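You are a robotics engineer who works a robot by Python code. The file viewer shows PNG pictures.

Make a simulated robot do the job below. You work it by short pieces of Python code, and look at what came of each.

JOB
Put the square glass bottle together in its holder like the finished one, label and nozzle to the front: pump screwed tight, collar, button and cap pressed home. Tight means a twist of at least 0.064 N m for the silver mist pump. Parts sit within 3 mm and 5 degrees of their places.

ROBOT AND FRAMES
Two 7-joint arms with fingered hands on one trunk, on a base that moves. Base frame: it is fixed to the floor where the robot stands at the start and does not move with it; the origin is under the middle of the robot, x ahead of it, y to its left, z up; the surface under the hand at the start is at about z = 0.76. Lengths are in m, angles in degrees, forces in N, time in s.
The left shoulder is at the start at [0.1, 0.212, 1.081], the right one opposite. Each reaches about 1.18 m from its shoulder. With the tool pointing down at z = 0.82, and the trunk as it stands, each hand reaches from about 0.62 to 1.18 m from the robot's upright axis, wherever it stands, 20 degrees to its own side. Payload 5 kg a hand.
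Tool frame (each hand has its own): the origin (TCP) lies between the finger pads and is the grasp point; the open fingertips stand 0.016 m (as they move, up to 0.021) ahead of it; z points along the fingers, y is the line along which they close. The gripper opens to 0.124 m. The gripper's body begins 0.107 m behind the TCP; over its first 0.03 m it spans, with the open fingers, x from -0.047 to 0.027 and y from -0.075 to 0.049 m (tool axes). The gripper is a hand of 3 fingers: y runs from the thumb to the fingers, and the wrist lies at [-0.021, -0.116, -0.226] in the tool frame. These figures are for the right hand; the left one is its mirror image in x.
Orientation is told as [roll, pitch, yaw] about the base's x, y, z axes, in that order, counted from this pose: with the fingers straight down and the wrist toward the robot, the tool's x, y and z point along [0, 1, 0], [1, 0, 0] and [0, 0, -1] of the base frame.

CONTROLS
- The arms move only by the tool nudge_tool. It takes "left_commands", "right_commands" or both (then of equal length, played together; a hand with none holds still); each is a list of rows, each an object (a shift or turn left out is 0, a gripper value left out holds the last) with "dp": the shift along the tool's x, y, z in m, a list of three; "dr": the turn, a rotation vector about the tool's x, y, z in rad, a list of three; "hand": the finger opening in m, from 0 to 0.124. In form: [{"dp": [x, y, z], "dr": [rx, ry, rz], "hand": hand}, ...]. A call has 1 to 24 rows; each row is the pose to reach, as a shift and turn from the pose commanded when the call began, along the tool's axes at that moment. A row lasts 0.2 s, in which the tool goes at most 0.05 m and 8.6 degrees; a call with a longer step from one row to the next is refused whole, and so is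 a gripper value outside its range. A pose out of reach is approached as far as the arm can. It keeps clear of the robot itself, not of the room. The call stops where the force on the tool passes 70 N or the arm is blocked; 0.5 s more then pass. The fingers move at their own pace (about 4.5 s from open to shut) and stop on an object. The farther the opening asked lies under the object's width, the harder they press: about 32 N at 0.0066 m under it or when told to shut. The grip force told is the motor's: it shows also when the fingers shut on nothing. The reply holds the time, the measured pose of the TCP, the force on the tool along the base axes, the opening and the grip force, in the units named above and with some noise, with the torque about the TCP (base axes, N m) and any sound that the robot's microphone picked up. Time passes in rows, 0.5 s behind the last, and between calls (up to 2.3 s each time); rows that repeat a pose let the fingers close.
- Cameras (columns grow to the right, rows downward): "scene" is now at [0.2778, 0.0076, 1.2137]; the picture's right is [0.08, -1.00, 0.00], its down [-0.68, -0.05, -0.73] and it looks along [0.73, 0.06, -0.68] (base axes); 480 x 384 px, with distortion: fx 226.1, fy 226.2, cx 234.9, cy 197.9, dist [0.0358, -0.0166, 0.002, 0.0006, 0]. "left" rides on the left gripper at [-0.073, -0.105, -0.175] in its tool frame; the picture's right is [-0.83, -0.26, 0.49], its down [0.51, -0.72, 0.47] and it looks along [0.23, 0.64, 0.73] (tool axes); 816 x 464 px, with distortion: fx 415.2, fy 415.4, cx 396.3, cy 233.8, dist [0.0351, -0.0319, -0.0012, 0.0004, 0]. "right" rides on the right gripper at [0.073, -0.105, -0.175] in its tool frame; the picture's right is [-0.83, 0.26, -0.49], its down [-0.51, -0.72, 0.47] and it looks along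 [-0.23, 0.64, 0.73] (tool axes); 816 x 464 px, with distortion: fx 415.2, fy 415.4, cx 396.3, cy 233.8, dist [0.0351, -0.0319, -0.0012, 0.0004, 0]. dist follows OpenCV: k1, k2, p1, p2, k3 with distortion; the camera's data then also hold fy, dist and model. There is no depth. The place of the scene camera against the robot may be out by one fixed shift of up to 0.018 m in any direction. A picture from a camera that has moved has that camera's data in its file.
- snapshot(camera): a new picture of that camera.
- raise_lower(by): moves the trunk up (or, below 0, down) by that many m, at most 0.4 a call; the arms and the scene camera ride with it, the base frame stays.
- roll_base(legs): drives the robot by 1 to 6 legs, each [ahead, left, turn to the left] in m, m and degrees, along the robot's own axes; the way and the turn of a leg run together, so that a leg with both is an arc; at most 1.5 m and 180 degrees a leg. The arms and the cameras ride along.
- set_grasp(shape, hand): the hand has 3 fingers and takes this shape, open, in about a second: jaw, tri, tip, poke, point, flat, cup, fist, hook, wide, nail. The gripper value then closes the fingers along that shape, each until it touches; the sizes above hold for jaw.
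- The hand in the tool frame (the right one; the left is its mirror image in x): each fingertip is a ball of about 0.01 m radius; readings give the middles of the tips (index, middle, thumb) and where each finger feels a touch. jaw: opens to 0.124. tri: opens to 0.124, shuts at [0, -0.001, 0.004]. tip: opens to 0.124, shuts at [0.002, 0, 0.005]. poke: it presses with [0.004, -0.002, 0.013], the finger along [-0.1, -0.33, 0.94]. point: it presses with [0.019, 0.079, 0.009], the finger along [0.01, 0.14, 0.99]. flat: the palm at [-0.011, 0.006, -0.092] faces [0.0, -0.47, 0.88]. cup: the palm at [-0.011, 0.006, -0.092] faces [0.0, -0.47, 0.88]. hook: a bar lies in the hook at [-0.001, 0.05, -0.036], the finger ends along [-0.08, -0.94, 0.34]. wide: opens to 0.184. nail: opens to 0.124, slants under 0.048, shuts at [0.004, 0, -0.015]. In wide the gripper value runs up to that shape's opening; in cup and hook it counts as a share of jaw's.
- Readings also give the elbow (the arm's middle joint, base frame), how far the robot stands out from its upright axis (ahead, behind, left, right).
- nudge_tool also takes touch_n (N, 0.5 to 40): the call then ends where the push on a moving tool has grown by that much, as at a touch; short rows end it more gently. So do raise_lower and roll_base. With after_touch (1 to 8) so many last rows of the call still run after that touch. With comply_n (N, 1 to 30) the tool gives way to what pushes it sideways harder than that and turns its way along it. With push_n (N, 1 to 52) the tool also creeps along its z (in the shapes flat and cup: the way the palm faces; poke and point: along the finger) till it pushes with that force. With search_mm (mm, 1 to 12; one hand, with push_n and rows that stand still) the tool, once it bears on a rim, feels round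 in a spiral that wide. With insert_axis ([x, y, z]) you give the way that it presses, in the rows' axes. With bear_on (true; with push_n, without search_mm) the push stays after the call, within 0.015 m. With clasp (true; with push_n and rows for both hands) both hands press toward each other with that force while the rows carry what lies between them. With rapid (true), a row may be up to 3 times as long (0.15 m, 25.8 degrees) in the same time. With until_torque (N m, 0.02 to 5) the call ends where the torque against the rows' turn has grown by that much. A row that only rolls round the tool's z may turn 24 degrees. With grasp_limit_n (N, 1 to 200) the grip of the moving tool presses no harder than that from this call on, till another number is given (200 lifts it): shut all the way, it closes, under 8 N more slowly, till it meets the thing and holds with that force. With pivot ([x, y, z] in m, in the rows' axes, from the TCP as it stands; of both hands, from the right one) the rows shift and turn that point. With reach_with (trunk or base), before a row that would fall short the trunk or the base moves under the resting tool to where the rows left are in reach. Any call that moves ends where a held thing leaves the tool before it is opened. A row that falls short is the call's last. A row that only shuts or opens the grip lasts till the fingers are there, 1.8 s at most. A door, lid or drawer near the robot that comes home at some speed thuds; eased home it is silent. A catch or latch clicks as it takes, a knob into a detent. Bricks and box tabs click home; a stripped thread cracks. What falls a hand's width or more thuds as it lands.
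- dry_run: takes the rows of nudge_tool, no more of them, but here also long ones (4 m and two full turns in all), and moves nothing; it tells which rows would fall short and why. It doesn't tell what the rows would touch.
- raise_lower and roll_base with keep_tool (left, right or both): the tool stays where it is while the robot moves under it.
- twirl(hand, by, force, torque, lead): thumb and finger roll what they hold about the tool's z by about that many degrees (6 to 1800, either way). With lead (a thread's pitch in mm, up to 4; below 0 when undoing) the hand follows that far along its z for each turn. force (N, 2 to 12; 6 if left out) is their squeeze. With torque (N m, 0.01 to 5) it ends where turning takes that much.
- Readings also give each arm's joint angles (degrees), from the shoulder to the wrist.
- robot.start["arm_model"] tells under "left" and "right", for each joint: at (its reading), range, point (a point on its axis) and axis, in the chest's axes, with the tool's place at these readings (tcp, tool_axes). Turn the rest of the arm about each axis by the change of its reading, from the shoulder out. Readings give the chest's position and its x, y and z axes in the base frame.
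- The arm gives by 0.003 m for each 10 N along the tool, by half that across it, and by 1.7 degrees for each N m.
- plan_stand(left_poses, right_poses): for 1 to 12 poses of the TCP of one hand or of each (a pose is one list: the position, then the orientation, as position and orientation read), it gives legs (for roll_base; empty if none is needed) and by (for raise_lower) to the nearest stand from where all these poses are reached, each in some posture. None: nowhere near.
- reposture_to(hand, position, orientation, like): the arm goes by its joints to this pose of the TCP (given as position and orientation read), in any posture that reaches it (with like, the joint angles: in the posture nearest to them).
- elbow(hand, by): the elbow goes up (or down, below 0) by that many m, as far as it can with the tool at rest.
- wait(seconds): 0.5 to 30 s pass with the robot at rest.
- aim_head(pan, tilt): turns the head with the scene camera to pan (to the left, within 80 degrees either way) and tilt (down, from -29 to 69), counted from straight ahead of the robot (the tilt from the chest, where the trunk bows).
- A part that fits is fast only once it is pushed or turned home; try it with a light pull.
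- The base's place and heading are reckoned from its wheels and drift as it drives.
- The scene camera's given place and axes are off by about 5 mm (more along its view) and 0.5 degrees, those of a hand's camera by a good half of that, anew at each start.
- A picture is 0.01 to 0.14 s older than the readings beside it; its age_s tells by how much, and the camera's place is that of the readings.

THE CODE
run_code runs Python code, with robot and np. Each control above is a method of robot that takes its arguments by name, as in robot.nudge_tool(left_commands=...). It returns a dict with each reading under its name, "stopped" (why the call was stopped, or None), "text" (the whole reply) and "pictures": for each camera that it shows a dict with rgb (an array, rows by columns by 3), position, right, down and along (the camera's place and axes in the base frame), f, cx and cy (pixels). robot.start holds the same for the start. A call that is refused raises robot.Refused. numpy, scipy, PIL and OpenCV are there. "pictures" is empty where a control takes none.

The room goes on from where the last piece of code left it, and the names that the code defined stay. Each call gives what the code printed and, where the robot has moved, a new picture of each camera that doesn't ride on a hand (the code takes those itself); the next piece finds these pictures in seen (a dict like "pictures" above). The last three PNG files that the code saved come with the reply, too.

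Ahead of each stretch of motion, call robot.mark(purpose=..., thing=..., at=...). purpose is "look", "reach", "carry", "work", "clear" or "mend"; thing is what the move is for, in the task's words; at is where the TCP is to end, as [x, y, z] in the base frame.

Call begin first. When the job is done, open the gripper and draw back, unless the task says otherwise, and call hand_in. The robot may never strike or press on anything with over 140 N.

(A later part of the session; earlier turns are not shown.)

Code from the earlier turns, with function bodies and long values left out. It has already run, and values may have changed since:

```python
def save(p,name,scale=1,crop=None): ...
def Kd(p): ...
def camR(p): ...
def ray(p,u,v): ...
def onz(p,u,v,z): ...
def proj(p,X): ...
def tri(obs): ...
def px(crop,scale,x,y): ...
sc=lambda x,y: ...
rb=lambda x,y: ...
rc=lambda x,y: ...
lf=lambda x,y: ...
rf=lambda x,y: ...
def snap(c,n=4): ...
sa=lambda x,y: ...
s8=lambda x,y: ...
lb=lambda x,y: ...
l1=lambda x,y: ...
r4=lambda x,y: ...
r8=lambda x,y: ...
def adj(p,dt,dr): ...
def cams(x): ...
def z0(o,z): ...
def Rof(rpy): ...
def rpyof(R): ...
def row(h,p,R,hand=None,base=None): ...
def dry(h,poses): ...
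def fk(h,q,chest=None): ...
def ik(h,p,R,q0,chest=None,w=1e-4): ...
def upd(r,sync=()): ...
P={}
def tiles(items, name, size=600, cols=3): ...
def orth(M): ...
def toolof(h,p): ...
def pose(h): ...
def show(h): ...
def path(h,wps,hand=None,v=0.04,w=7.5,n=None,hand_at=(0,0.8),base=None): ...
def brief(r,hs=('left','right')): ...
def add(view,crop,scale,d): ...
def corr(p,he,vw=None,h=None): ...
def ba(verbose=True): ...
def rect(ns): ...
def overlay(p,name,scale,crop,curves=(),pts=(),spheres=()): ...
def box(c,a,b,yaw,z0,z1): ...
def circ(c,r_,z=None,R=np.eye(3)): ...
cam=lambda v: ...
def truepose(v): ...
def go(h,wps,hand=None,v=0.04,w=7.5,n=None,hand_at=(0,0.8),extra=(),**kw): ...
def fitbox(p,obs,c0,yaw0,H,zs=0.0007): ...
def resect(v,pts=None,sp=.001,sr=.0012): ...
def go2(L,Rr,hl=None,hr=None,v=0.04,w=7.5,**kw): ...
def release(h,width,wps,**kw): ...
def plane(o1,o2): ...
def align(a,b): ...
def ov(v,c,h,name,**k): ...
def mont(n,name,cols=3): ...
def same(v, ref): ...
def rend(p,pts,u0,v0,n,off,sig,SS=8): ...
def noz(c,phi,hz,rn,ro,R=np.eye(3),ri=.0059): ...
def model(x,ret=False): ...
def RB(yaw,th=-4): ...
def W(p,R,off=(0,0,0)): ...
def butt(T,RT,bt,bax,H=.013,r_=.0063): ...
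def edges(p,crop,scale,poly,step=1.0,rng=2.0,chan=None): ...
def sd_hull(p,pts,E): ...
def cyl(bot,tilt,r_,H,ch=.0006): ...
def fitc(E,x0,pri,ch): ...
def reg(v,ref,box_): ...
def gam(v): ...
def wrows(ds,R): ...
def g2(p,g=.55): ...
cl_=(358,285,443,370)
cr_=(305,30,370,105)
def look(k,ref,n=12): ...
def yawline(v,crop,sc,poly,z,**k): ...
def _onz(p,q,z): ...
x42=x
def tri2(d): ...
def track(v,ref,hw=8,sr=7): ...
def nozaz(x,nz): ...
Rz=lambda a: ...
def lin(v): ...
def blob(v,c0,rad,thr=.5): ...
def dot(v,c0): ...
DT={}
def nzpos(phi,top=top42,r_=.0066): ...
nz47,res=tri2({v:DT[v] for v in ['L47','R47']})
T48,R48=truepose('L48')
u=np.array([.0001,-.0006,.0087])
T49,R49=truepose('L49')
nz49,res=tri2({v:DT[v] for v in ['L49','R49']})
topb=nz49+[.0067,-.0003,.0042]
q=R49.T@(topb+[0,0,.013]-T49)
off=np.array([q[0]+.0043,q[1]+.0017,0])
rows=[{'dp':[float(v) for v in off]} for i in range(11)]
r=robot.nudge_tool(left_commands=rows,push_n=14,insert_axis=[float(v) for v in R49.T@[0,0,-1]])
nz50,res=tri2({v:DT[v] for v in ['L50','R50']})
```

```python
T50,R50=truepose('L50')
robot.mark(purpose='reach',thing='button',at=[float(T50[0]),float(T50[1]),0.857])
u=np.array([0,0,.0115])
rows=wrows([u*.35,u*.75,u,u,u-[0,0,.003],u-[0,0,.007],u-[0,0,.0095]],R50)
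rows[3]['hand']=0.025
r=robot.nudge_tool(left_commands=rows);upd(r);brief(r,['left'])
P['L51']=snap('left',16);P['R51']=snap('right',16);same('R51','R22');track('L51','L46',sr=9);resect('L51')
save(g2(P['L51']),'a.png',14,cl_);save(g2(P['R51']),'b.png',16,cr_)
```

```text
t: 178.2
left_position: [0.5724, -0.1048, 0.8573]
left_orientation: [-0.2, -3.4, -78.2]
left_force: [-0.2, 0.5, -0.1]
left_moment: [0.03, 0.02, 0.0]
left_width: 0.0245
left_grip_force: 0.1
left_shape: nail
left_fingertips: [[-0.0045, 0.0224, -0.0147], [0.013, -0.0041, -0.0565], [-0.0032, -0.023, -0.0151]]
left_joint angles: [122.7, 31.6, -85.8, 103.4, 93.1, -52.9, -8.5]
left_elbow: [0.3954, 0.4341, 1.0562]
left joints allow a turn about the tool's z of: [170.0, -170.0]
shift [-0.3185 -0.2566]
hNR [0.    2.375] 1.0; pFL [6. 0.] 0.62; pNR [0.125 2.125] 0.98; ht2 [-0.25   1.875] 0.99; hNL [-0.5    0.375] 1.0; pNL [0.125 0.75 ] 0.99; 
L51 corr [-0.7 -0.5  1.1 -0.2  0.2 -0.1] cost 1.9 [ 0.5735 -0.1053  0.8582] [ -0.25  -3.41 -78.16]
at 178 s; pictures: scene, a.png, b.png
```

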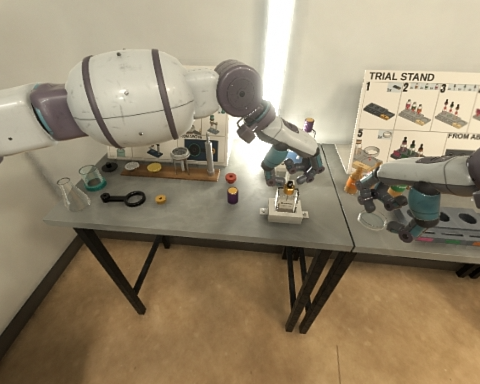

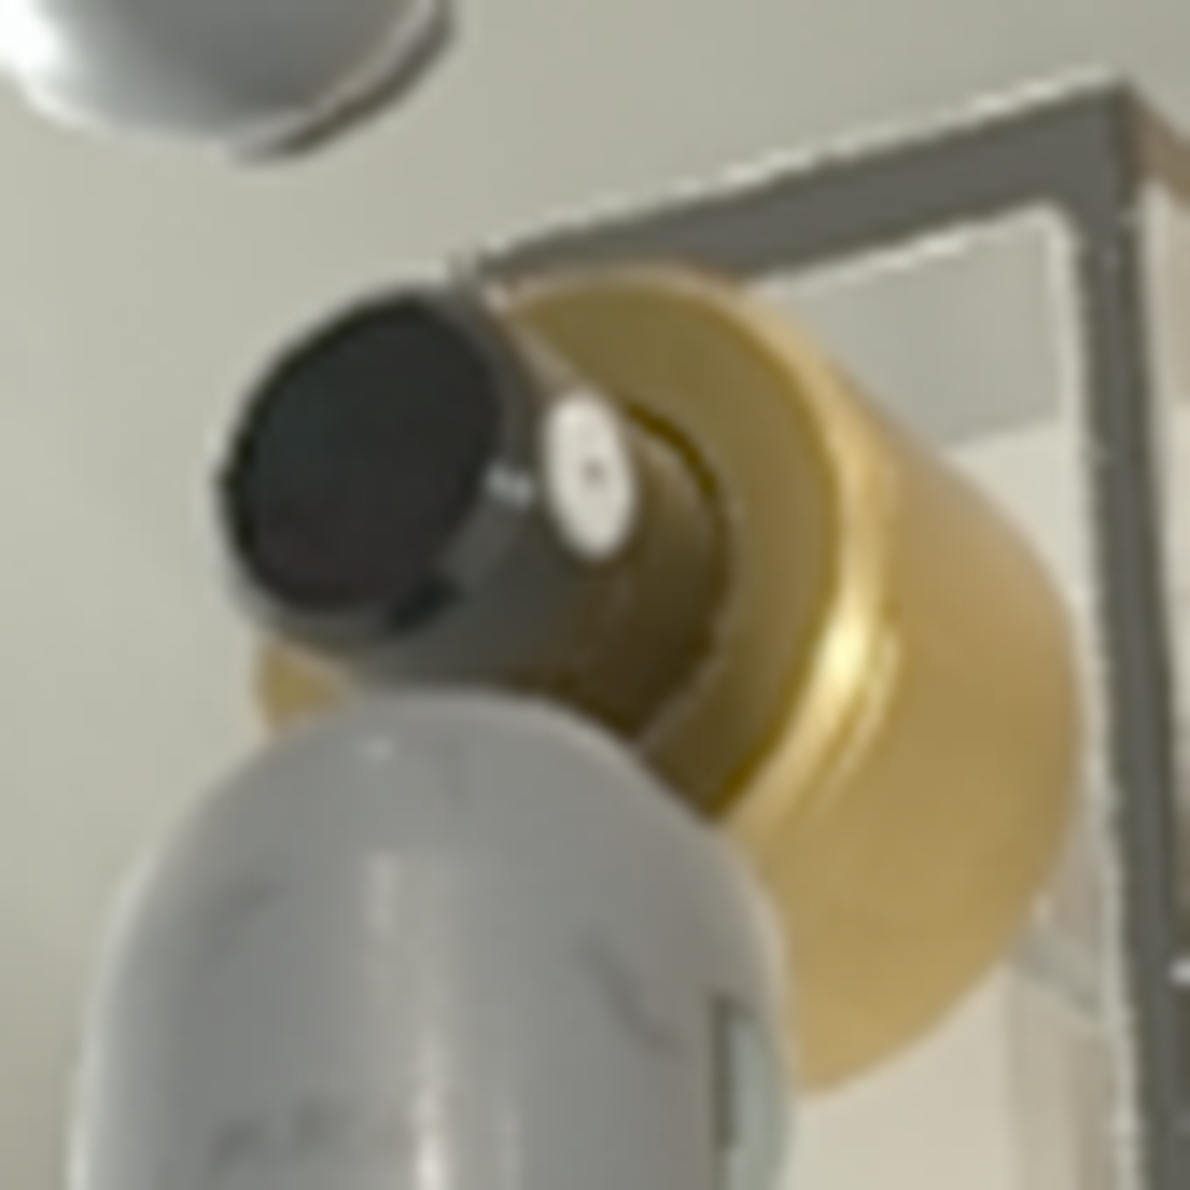

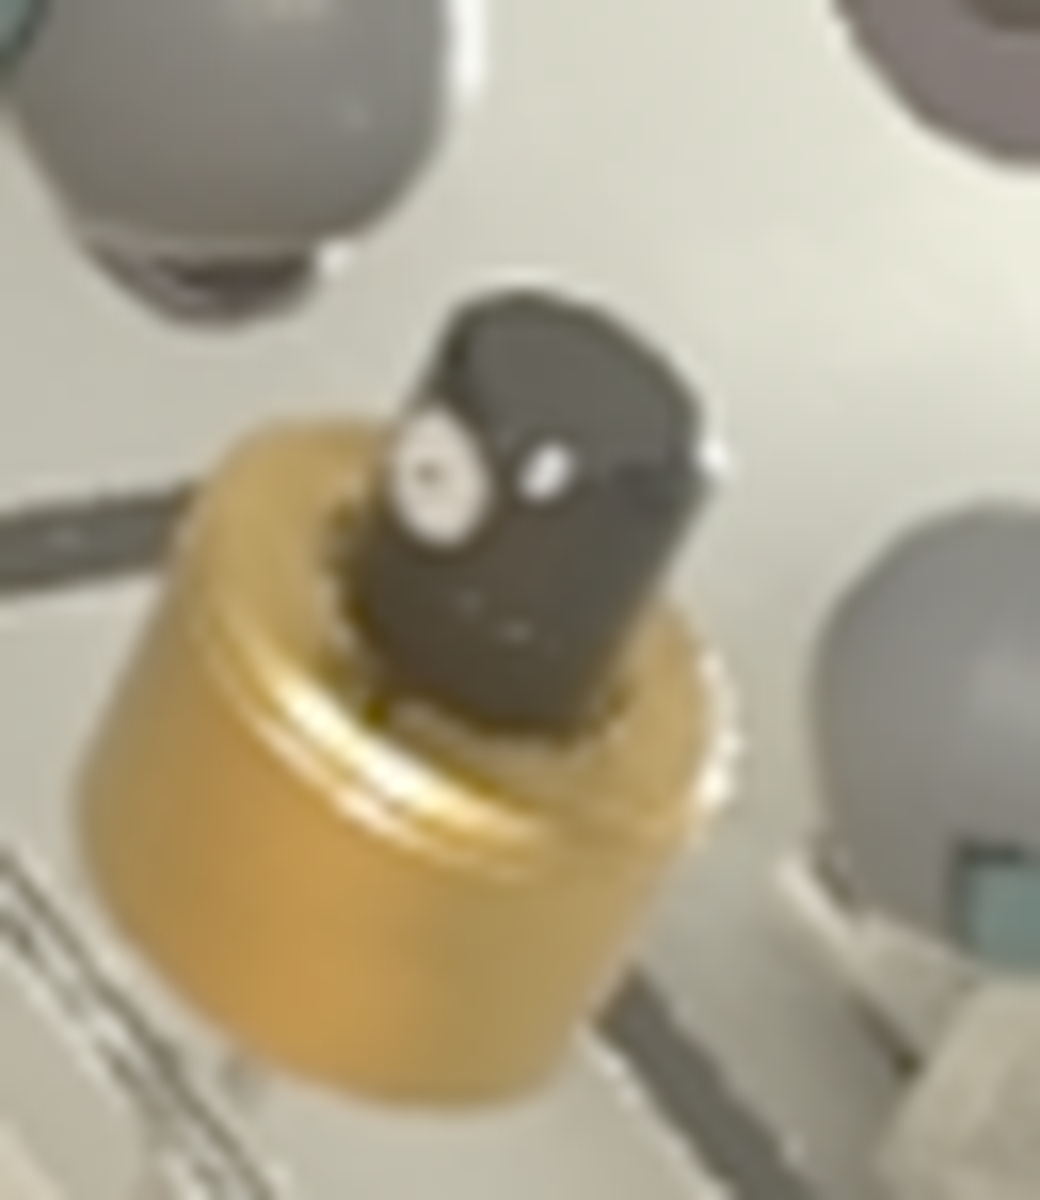

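```python
DT['L51']=dot('L51',px(cl_[:2],14,594,471));DT['R51']=dot('R51',px(cr_[:2],16,432,473))
nz51,res=tri2({v:DT[v] for v in ['L51','R51']});print(nz51,res,np.round((nz51-nz49)*1e3,2))
E={'L51':np.r_[edges(P['L51'],cl_[:2],14,[(240,590),(220,530),(220,470),(255,390),(320,325),(400,285),(460,290),(500,315)],rng=1.5)],
   'R51':np.r_[edges(P['R51'],cr_[:2],16,[(418,395),(440,340),(475,302),(530,288),(600,308),(665,358),(700,420)],rng=1.5),edges(P['R51'],cr_[:2],16,[(705,500),(655,598),(610,675)],rng=1.5),edges(P['R51'],cr_[:2],16,[(385,455),(360,505)],rng=1.5)]}
x=fitc(E,x42-[0,0,.006,x42[3],x42[4],0,0],np.array([.003,.003,.005,.03,.03,.0001,.00003]),.001)
top51,az51=nozaz(x,nz51);x51=x
Ec={'L51':np.r_[edges(P['L51'],cl_[:2],14,[(840,365),(920,440),(1010,510),(1062,600),(1082,710),(1066,840),(1010,950),(925,1040),(830,1092)],chan=[.5,.3,-.8]),edges(P['L51'],cl_[:2],14,[(258,640),(255,690),(265,730)],chan=[.5,.3,-.8])],
    'R51':edges(P['R51'],cr_[:2],16,[(380,425),(310,420),(220,470),(145,620),(80,780),(90,880),(175,1000),(295,1082),(425,1113),(525,1095),(585,1025),(675,860)],chan=[.5,.3,-.8])}
xc=fitc(Ec,np.array([.569,-.104,.8405,0,0,.01265,.0177]),np.array([.003,.003,.001,.01,.01,.0002,.0005]),.001)
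print('bottle yaw',yawline('L51',cl_[:2],14,[(1078,300),(1122,1170)],.8396,rng=1.5))
T,R=truepose('L51');print('top in tool',R.T@(top51-T))
for v,c,s,n in [('L51',cl_,14,'a.png'),('R51',cr_,16,'b.png')]:
    overlay(gam(v),n,s,c,curves=[cyl(x[:3],x[3:5],x[5],x[6],.001),noz(top51,-182.5,.0041,.00268,.0066,R=align(np.array([1e-7,0,1.]),(top51-x[:3])/x[6]))[:24]],pts=[nz51])
```

```text
[ 0.5621 -0.1028  0.8671] [ 0.1328  0.0525  0.2003 -0.0616] [-0.16  1.07 -2.12]
[ 569.06 -103.75  857.7   -35.17  -12.72    6.41   13.8 ] [ 0.33  0.2   0.12 32.04 21.07  0.06  0.03] 10.5
top [ 568.57 -103.93  871.5 ] r 6.7 az -189.1 hz 4.17
[ 569.09 -103.89  840.53    8.98   16.03   12.51   17.87] [ 0.09  0.09  0.1   9.37 10.78  0.05  0.2 ] 24.8
bottle yaw (np.float64(-2.82), np.float64(0.5561), np.float64(0.09))
top in tool [-0.0045 -0.0016 -0.0134]
at 178 s; pictures: a.png, b.png
```

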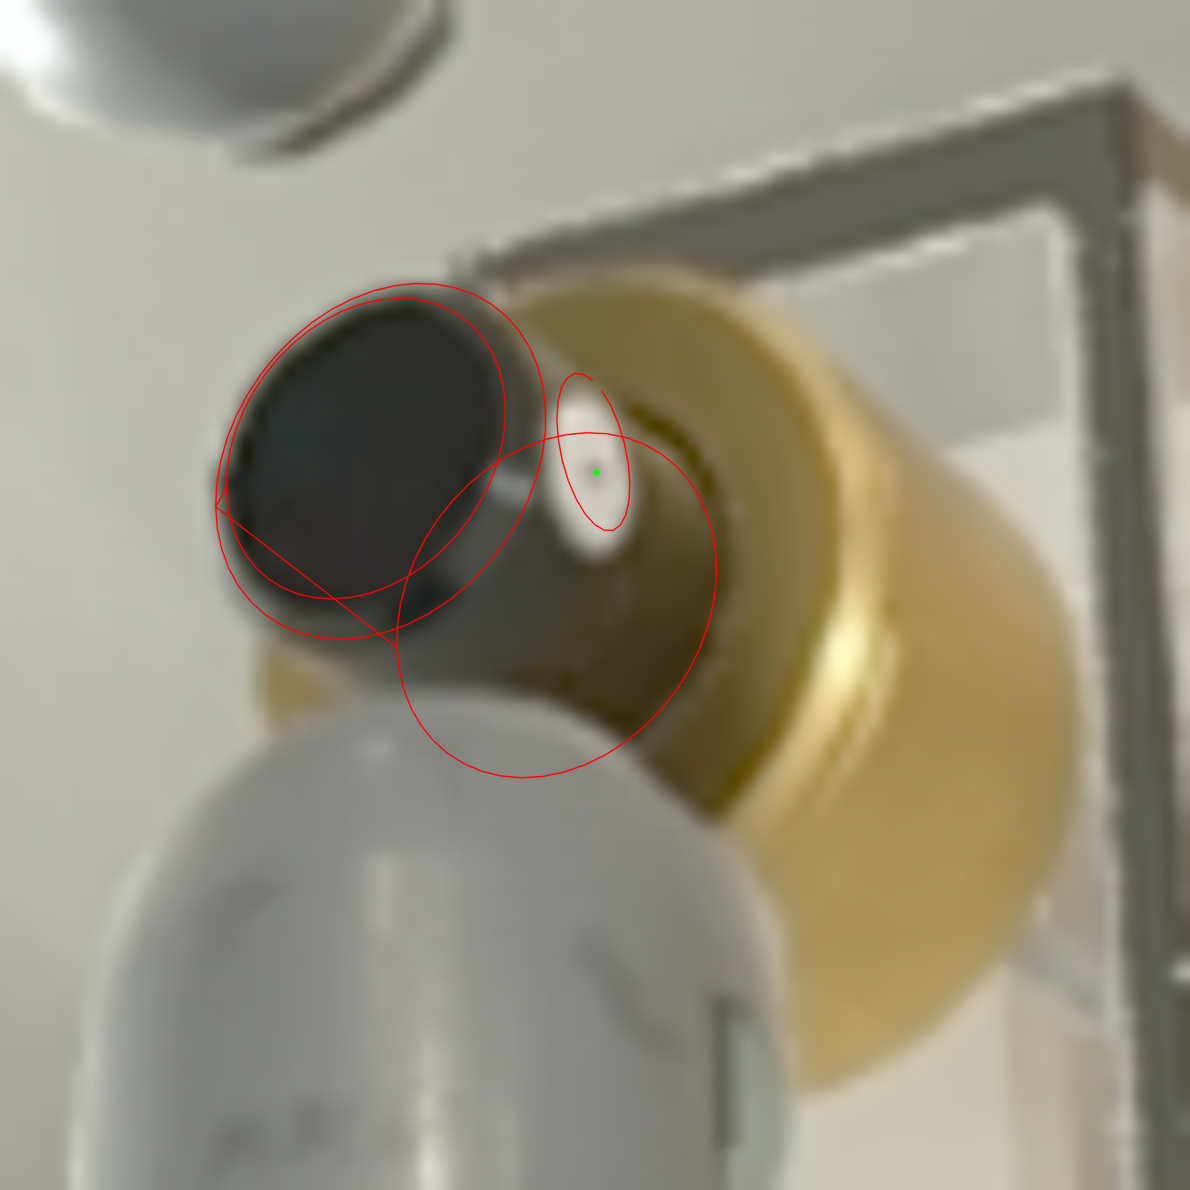

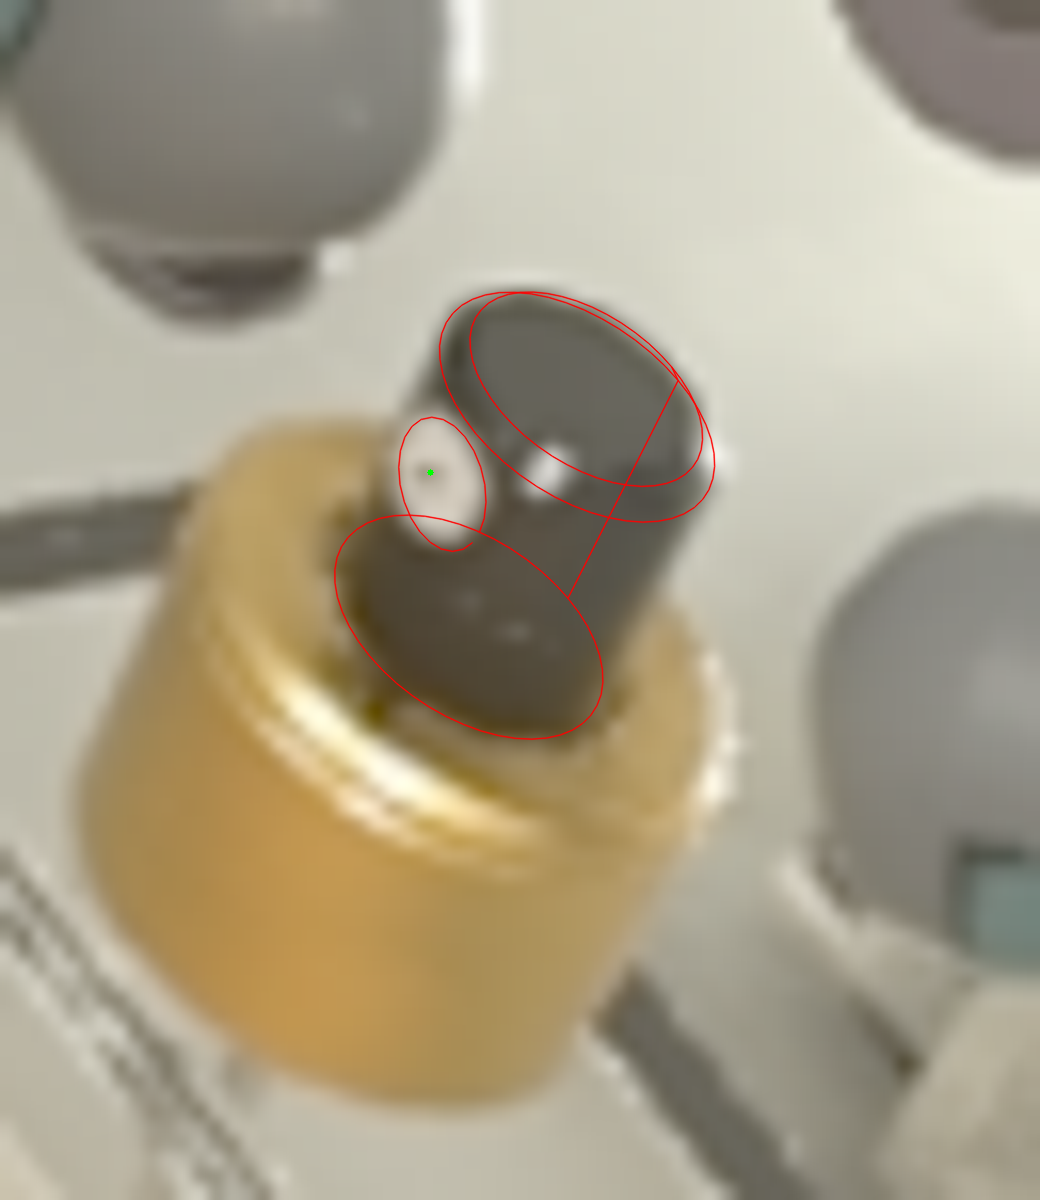

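```python
T51,R51=truepose('L51')
d=[float(v) for v in R51.T@[0,0,-.0042]+[.0002,.0005,0]]
robot.mark(purpose='reach',thing='button',at=[float(v) for v in T51+R51@d])
rows=[{'dp':[v*.6 for v in d]},{'dp':d,'hand':0.02},{'dp':d,'hand':0.0},{'dp':d},{'dp':d}]
r=robot.nudge_tool(left_commands=rows,grasp_limit_n=6);upd(r);brief(r,['left'])
P['L52']=snap('left',16);P['R52']=snap('right',16);same('R52','R22');track('L52','L46',sr=9);resect('L52')
save(g2(P['L52']),'a.png',14,cl_);save(g2(P['R52']),'b.png',16,cr_)
```

```text
t: 180.5
left_position: [0.5736, -0.1062, 0.8541]
left_orientation: [-0.2, -3.4, -78.2]
left_force: [0.4, 0.2, 0.7]
left_mean force: [0.4, 0.23, 0.08]
left_moment: [0.01, -0.03, 0.01]
left_width: 0.0073
left_grip_force: 6.1
left_shape: nail
left_fingertips: [[-0.006, 0.0117, -0.0142], [0.0128, -0.0046, -0.0669], [-0.0033, -0.017, -0.0168]]
left_touch: [[-0.0052, 0.0052, -0.0155], -, [-0.0041, -0.0081, -0.016]]
left_joint angles: [122.4, 31.5, -85.9, 103.3, 92.8, -52.7, -8.5]
left_elbow: [0.3951, 0.4306, 1.0533]
left joints allow a turn about the tool's z of: [170.0, -170.0]
shift [-0.125  -0.1607]
hNR [-1.625  1.125] 1.0; pFL [-0.875  0.5  ] 0.98; pNR [-1.5    0.625] 0.98; ht2 [-1.75  0.75] 0.99; hNL [-1.625  0.875] 1.0; pNL [-1.625  0.125] 0.95; 
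L52 corr [-0.2 -1.   1.1 -0.   0.  -0.8] cost 6.6 [ 0.5735 -0.106   0.8548] [ -0.16  -3.49 -78.21]
at 181 s; pictures: scene, a.png, b.png
```

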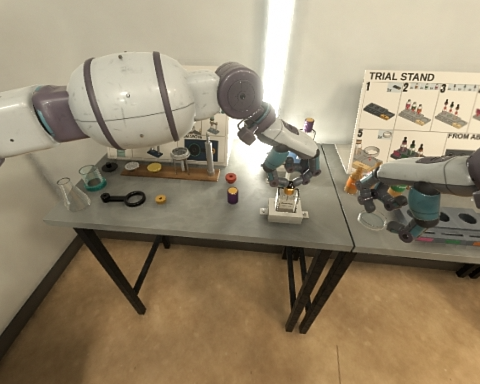

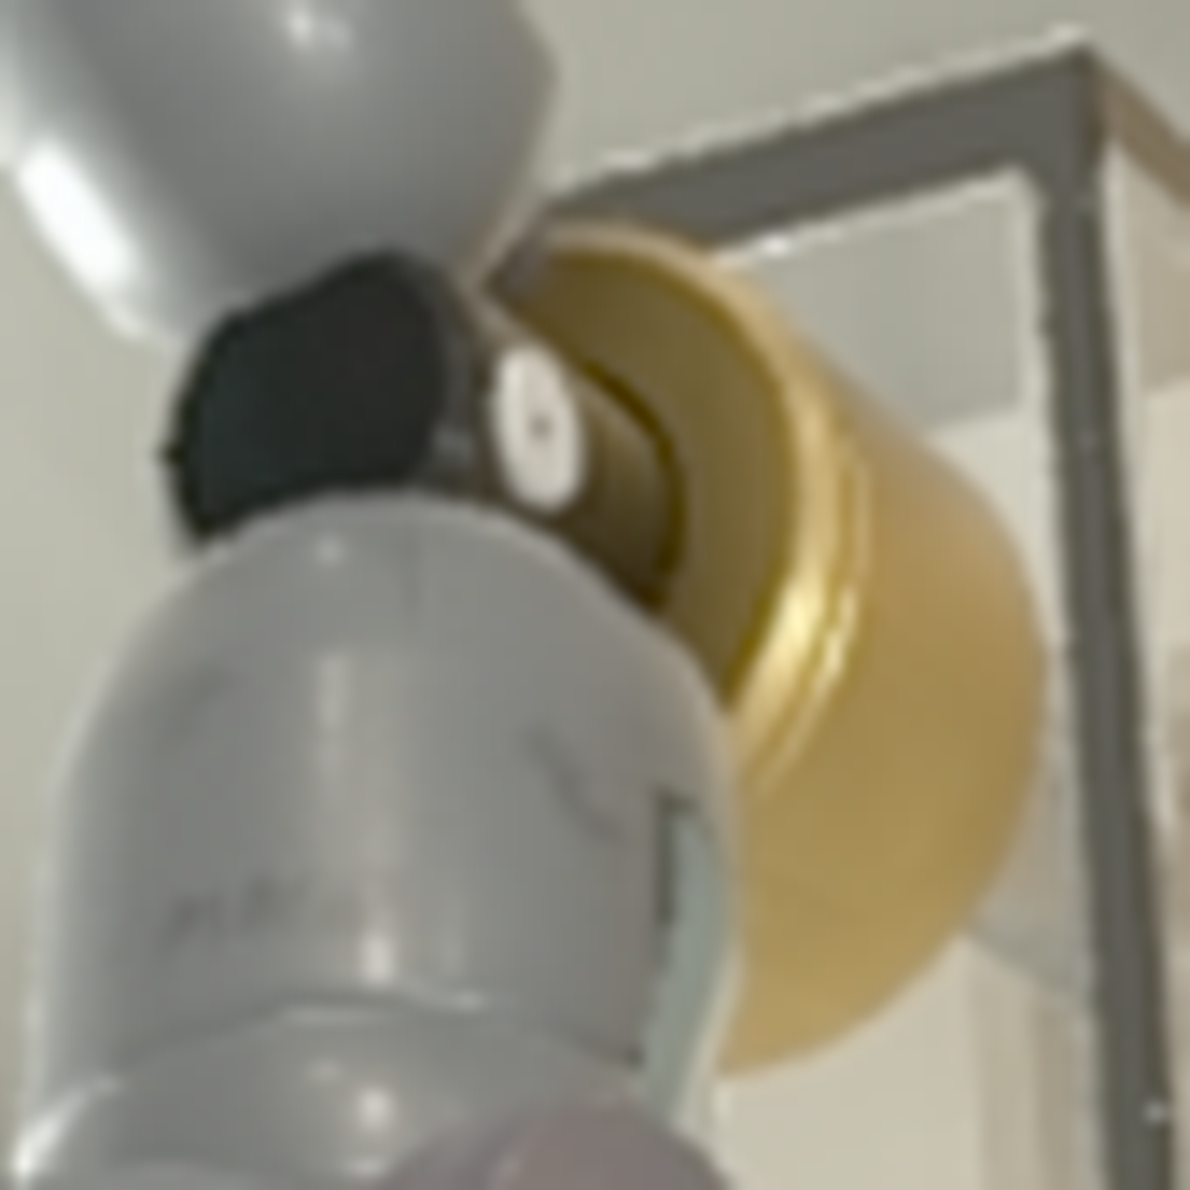

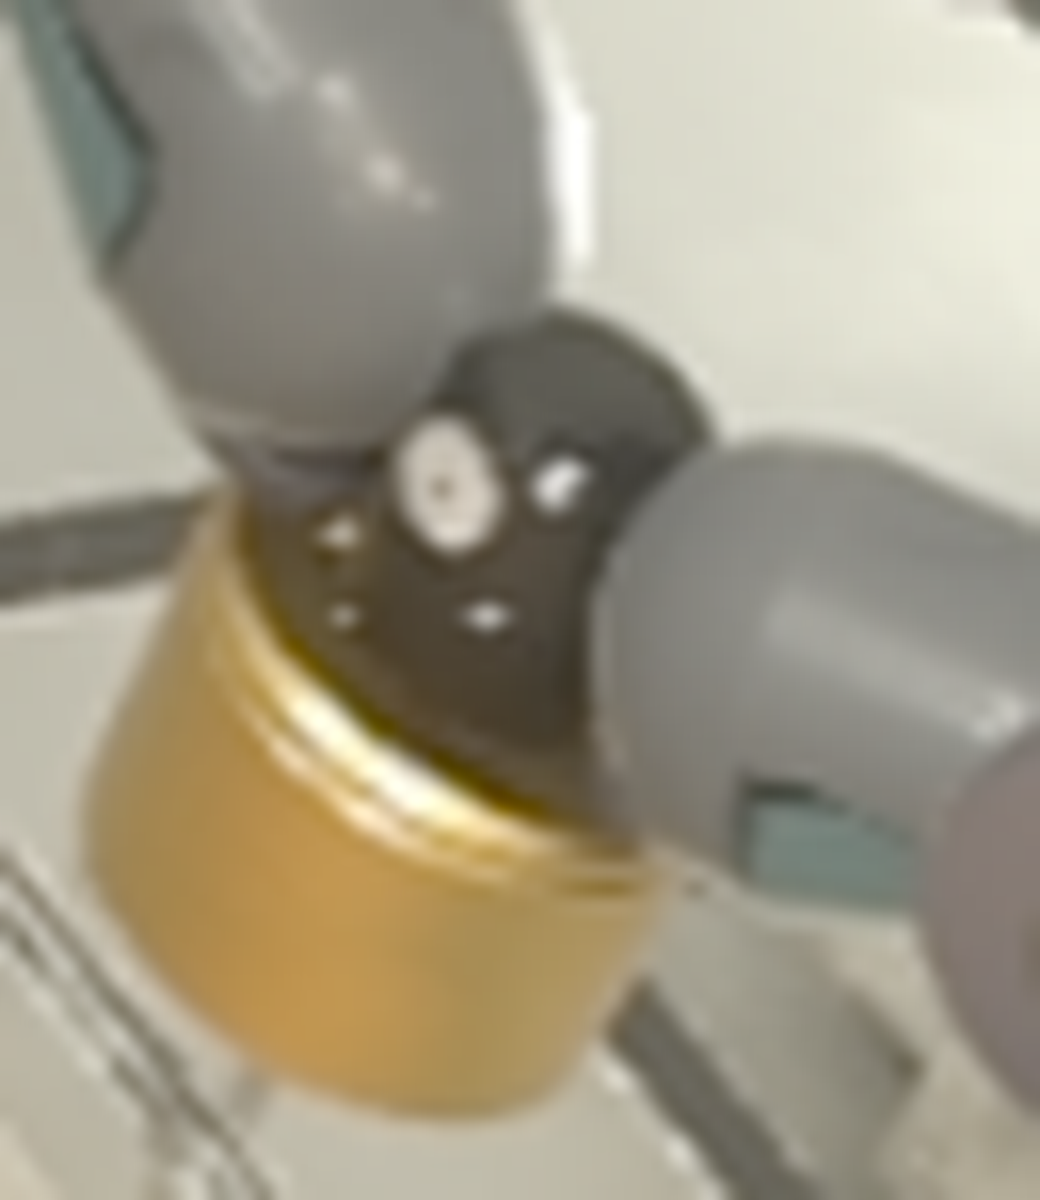

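```python
DT['L52']=dot('L52',px(cl_[:2],14,541,427));DT['R52']=dot('R52',px(cr_[:2],16,443,486))
nz52,res=tri2({v:DT[v] for v in ['L52','R52']});print(nz52,res,np.round((nz52-nz51)*1e3,2))
print('bottle yaw',yawline('L52',cl_[:2],14,[(1040,260),(1088,1170)],.8396,rng=1.5))
T52,R52=truepose('L52')
axp=top51+(nz52-nz51)-[0,0,.002];piv=[float(v) for v in R52.T@(axp-T52)];print(piv)
robot.mark(purpose='work',thing='button',at=[float(v) for v in T52+[0,0.0005,-.0005]])
rows=[{'dp':[float(v) for v in R52.T@np.array([0,0,-s])],'dr':[float(v) for v in R52.T@np.array([0,0,np.radians(7.0*f)])]} for f,s in [(.1,.0008),(.35,.001),(.65,.001),(.9,.001),(1,.001),(1,.001),(1,.001)]]
r=robot.nudge_tool(left_commands=rows,pivot=piv);upd(r);brief(r,['left'])
P['L53']=snap('left',16);P['R53']=snap('right',16);same('R53','R22');track('L53','L52',sr=13);resect('L53')
save(g2(P['L53']),'a.png',14,cl_);save(g2(P['R53']),'b.png',16,cr_)
```

```text
[ 0.5622 -0.1036  0.8672] [ 0.2276  0.0886  0.345  -0.1109] [ 0.07 -0.79  0.07]
bottle yaw (np.float64(-2.62), np.float64(0.5561), np.float64(0.08))
[-0.004543259387185383, -0.0013047599931424493, -0.01486566768740207]
t: 182.1
left_position: [0.5742, -0.1046, 0.8531]
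left_orientation: [-0.3, -3.4, -71.0]
left_force: [-0.1, 0.5, 1.9]
left_mean force: [-0.35, 0.61, 2.07]
left_moment: [0.03, 0.0, 0.02]
left_width: 0.0075
left_grip_force: 5.8
left_shape: nail
left_fingertips: [[-0.0064, 0.0123, -0.0151], [0.0126, -0.0031, -0.0709], [-0.0027, -0.0172, -0.0176]]
left_touch: [[-0.0039, 0.0047, -0.0154], -, [-0.0037, -0.0079, -0.0163]]
left_joint angles: [123.7, 32.2, -87.7, 105.7, 86.5, -51.0, 2.8]
left_elbow: [0.3943, 0.4393, 1.0616]
left joints allow a turn about the tool's z of: [170.0, -160.0]
shift [ 0.1855 -0.0428]
hNR [8.5   2.875] 0.99; pFL [-13.    12.25] 0.66; pNR [5.375 1.625] 0.98; ht2 [10.125 -1.5  ] 0.99; hNL [-7.875  8.125] 0.98; pNL [-4.75   4.875] 0.95; 
L53 corr [-1.8 -0.2  0.1  0.4  0.4 -1.7] cost 8.9 [ 0.5744 -0.1054  0.8537] [ -0.25  -3.42 -71.24]
at 182 s; pictures: scene, a.png, b.png
```

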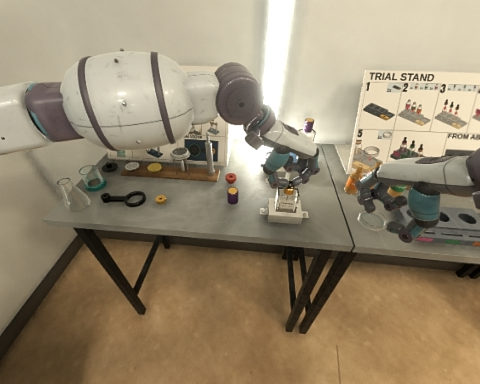

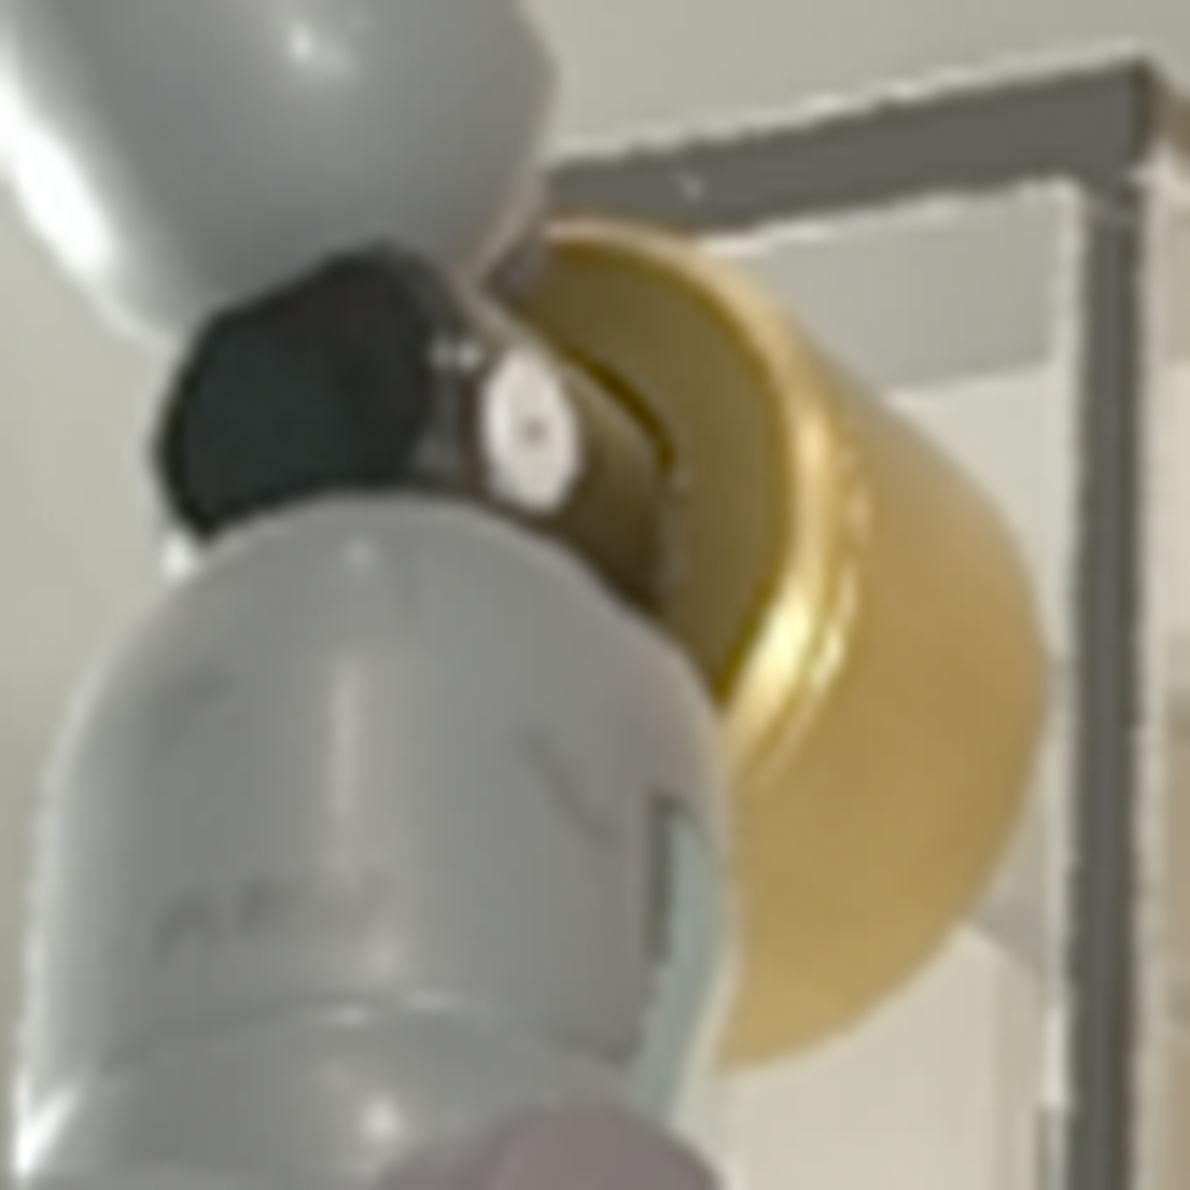

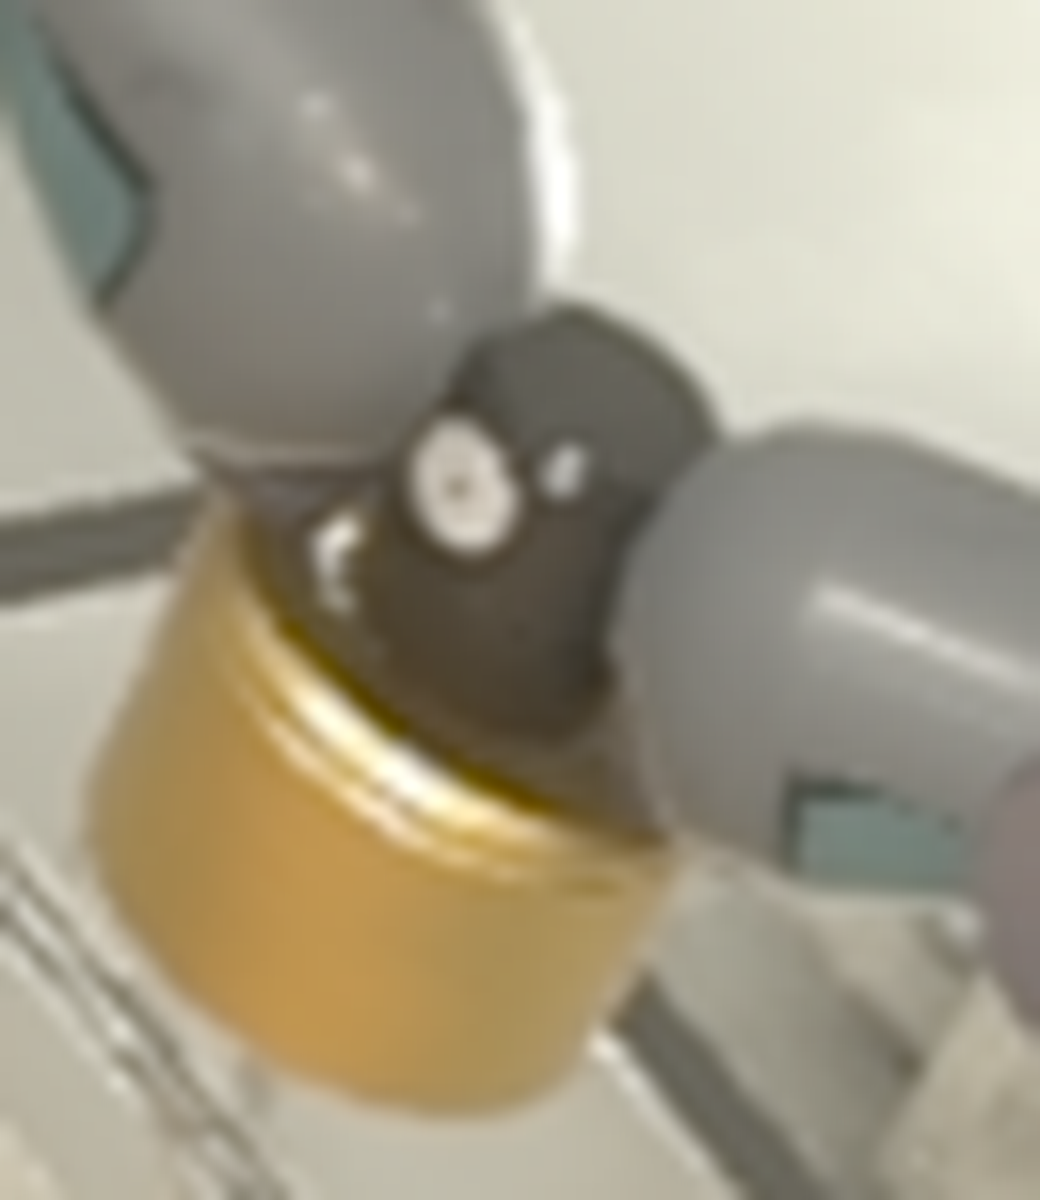

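```python
DT['L53']=dot('L53',px(cl_[:2],14,533,429));DT['R53']=dot('R53',px(cr_[:2],16,457,486))
nz53,res=tri2({v:DT[v] for v in ['L53','R53']});print(nz53,res,np.round((nz53-nz52)*1e3,2))
print('bottle yaw',yawline('L53',cl_[:2],14,[(1082,260),(1068,1170)],.8396,rng=1.5))
for k,pL,pR in [('52',[[(190,550),(170,490),(168,430),(195,360)],[(330,265),(385,248),(435,265)]],[[(520,312),(575,308),(640,340),(692,385),(715,435)]]),('53',[[(165,515),(155,460),(163,400),(190,350)],[(330,255),(385,240),(435,262)]],[[(535,308),(585,305),(648,338),(698,385),(720,435)]])]:
    E={'L'+k:np.concatenate([edges(P['L'+k],cl_[:2],14,q,rng=1.5) for q in pL]),'R'+k:np.concatenate([edges(P['R'+k],cr_[:2],16,q,rng=1.5) for q in pR])}
    x=fitc(E,x51*[1,1,1,0,0,1,1],np.array([.003,.003,.005,.02,.02,.00003,.00003]),.001);tp,az=nozaz(x,globals()['nz'+k])
for k in ['51','52','53']:
    h=reg('R'+k,'R32',(230,150,370,215));print('bottle px',np.round(reg('R'+k,'R32',(282,58,305,80))-h,2),np.round(reg('R'+k,'R32',(318,105,345,128))-h,2))
```

```text
[ 0.5624 -0.1038  0.8673] [ 0.0683  0.0335  0.1079 -0.0366] [ 0.26 -0.15  0.13]
bottle yaw (np.float64(-1.22), np.float64(0.5561), np.float64(0.08))
[ 569.05 -104.4   857.61  -18.37   -0.08    6.4    13.8 ] [ 0.33  0.21  0.16 29.79 19.63  0.03  0.03] 10.2
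top [ 568.8  -104.4   871.41] r 6.74 az -186.7 hz 4.11
[ 569.29 -104.09  857.73  -11.24   -0.68    6.4    13.8 ] [ 0.27  0.21  0.16 23.78 19.51  0.03  0.03] 6.5
top [ 569.13 -104.1   871.53] r 6.74 az -182.8 hz 4.14
bottle px [ 0.66 -0.46] [-0.71 -0.25]
bottle px [ 0.76 -0.12] [-0.29  0.3 ]
bottle px [ 0.16 -0.19] [ 0.35 -0.24]
at 182 s; pictures: none, as the robot has not moved
```

```python
T53,R53=truepose('L53')
robot.mark(purpose='work',thing='button',at=[float(v) for v in T53+[0,0,.0025]])
rows=wrows([[0,-.0001,s] for s in (.0012,.0028,.004,.004,.004,.004)],R53)
r=robot.nudge_tool(left_commands=rows);upd(r);brief(r,['left'])
P['L54']=snap('left',16);P['R54']=snap('right',16);same('R54','R22');track('L54','L53',sr=9);resect('L54')
save(g2(P['L54']),'a.png',14,cl_);save(g2(P['R54']),'b.png',16,cr_)
for k in ['54']:
    h=reg('R'+k,'R32',(230,150,370,215));print('bottle px',np.round(reg('R'+k,'R32',(282,58,305,80))-h,2),np.round(reg('R'+k,'R32',(318,105,345,128))-h,2))
```

```text
t: 183.4
left_position: [0.5743, -0.1052, 0.8579]
left_orientation: [-0.3, -3.4, -71.1]
left_force: [0.6, -0.4, -1.1]
left_mean force: [-0.14, 0.1, -1.9]
left_moment: [0.02, 0.01, -0.01]
left_width: 0.007
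left_grip_force: 5.4
left_shape: nail
left_fingertips: [[-0.0063, 0.0113, -0.014], [0.0126, -0.0031, -0.0709], [-0.0032, -0.0172, -0.0163]]
left_touch: [[-0.0048, 0.0048, -0.015], -, [-0.0037, -0.0081, -0.0158]]
left_joint angles: [123.9, 32.2, -87.5, 105.7, 86.6, -51.3, 2.9]
left_elbow: [0.3923, 0.4369, 1.0623]
left joints allow a turn about the tool's z of: [170.0, -160.0]
shift [0.0601 0.0347]
hNR [1.625 1.875] 1.0; pNR [1.625 2.   ] 0.99; ht2 [1.875 1.875] 0.99; hNL [2.    0.625] 1.0; pNL [2.125 1.   ] 0.96; 
L54 corr [-0.9 -0.1  0.4  0.5  0.3 -2.3] cost 11.1 [ 0.5742 -0.1051  0.8573] [ -0.23  -3.4  -71.15]
Traceback (most recent call last):
  File "code104", line 8, in <module>
    h=reg('R'+k,'R32',(230,150,370,215));print('bottle px',np.round(reg('R'+k,'R32',(282,58,305,80))-h,2),np.round(reg('R'+k,'R32',(318,105,345,128))-h,2))
                                                                                                                   ~~~^^^^^^^^^^^^^^^^^^^^^^^^^^^^^^^
  File "code68", line 8, in reg
    cv2.findTransformECC(hp(A),hp(B),Wm,cv2.MOTION_TRANSLATION,(3,200,1e-6),None,1);return Wm[:,2]
    ~~~~~~~~~~~~~~~~~~~~^^^^^^^^^^^^^^^^^^^^^^^^^^^^^^^^^^^^^^^^^^^^^^^^^^^^^^^^^^^
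cv2.error: OpenCV(4.12.0) /io/opencv/modules/video/src/ecc.cpp:574: error: (-7:Iterations do not converge) NaN encountered. in function 'findTransformECC'
at 183 s; pictures: scene, a.png, b.png
```

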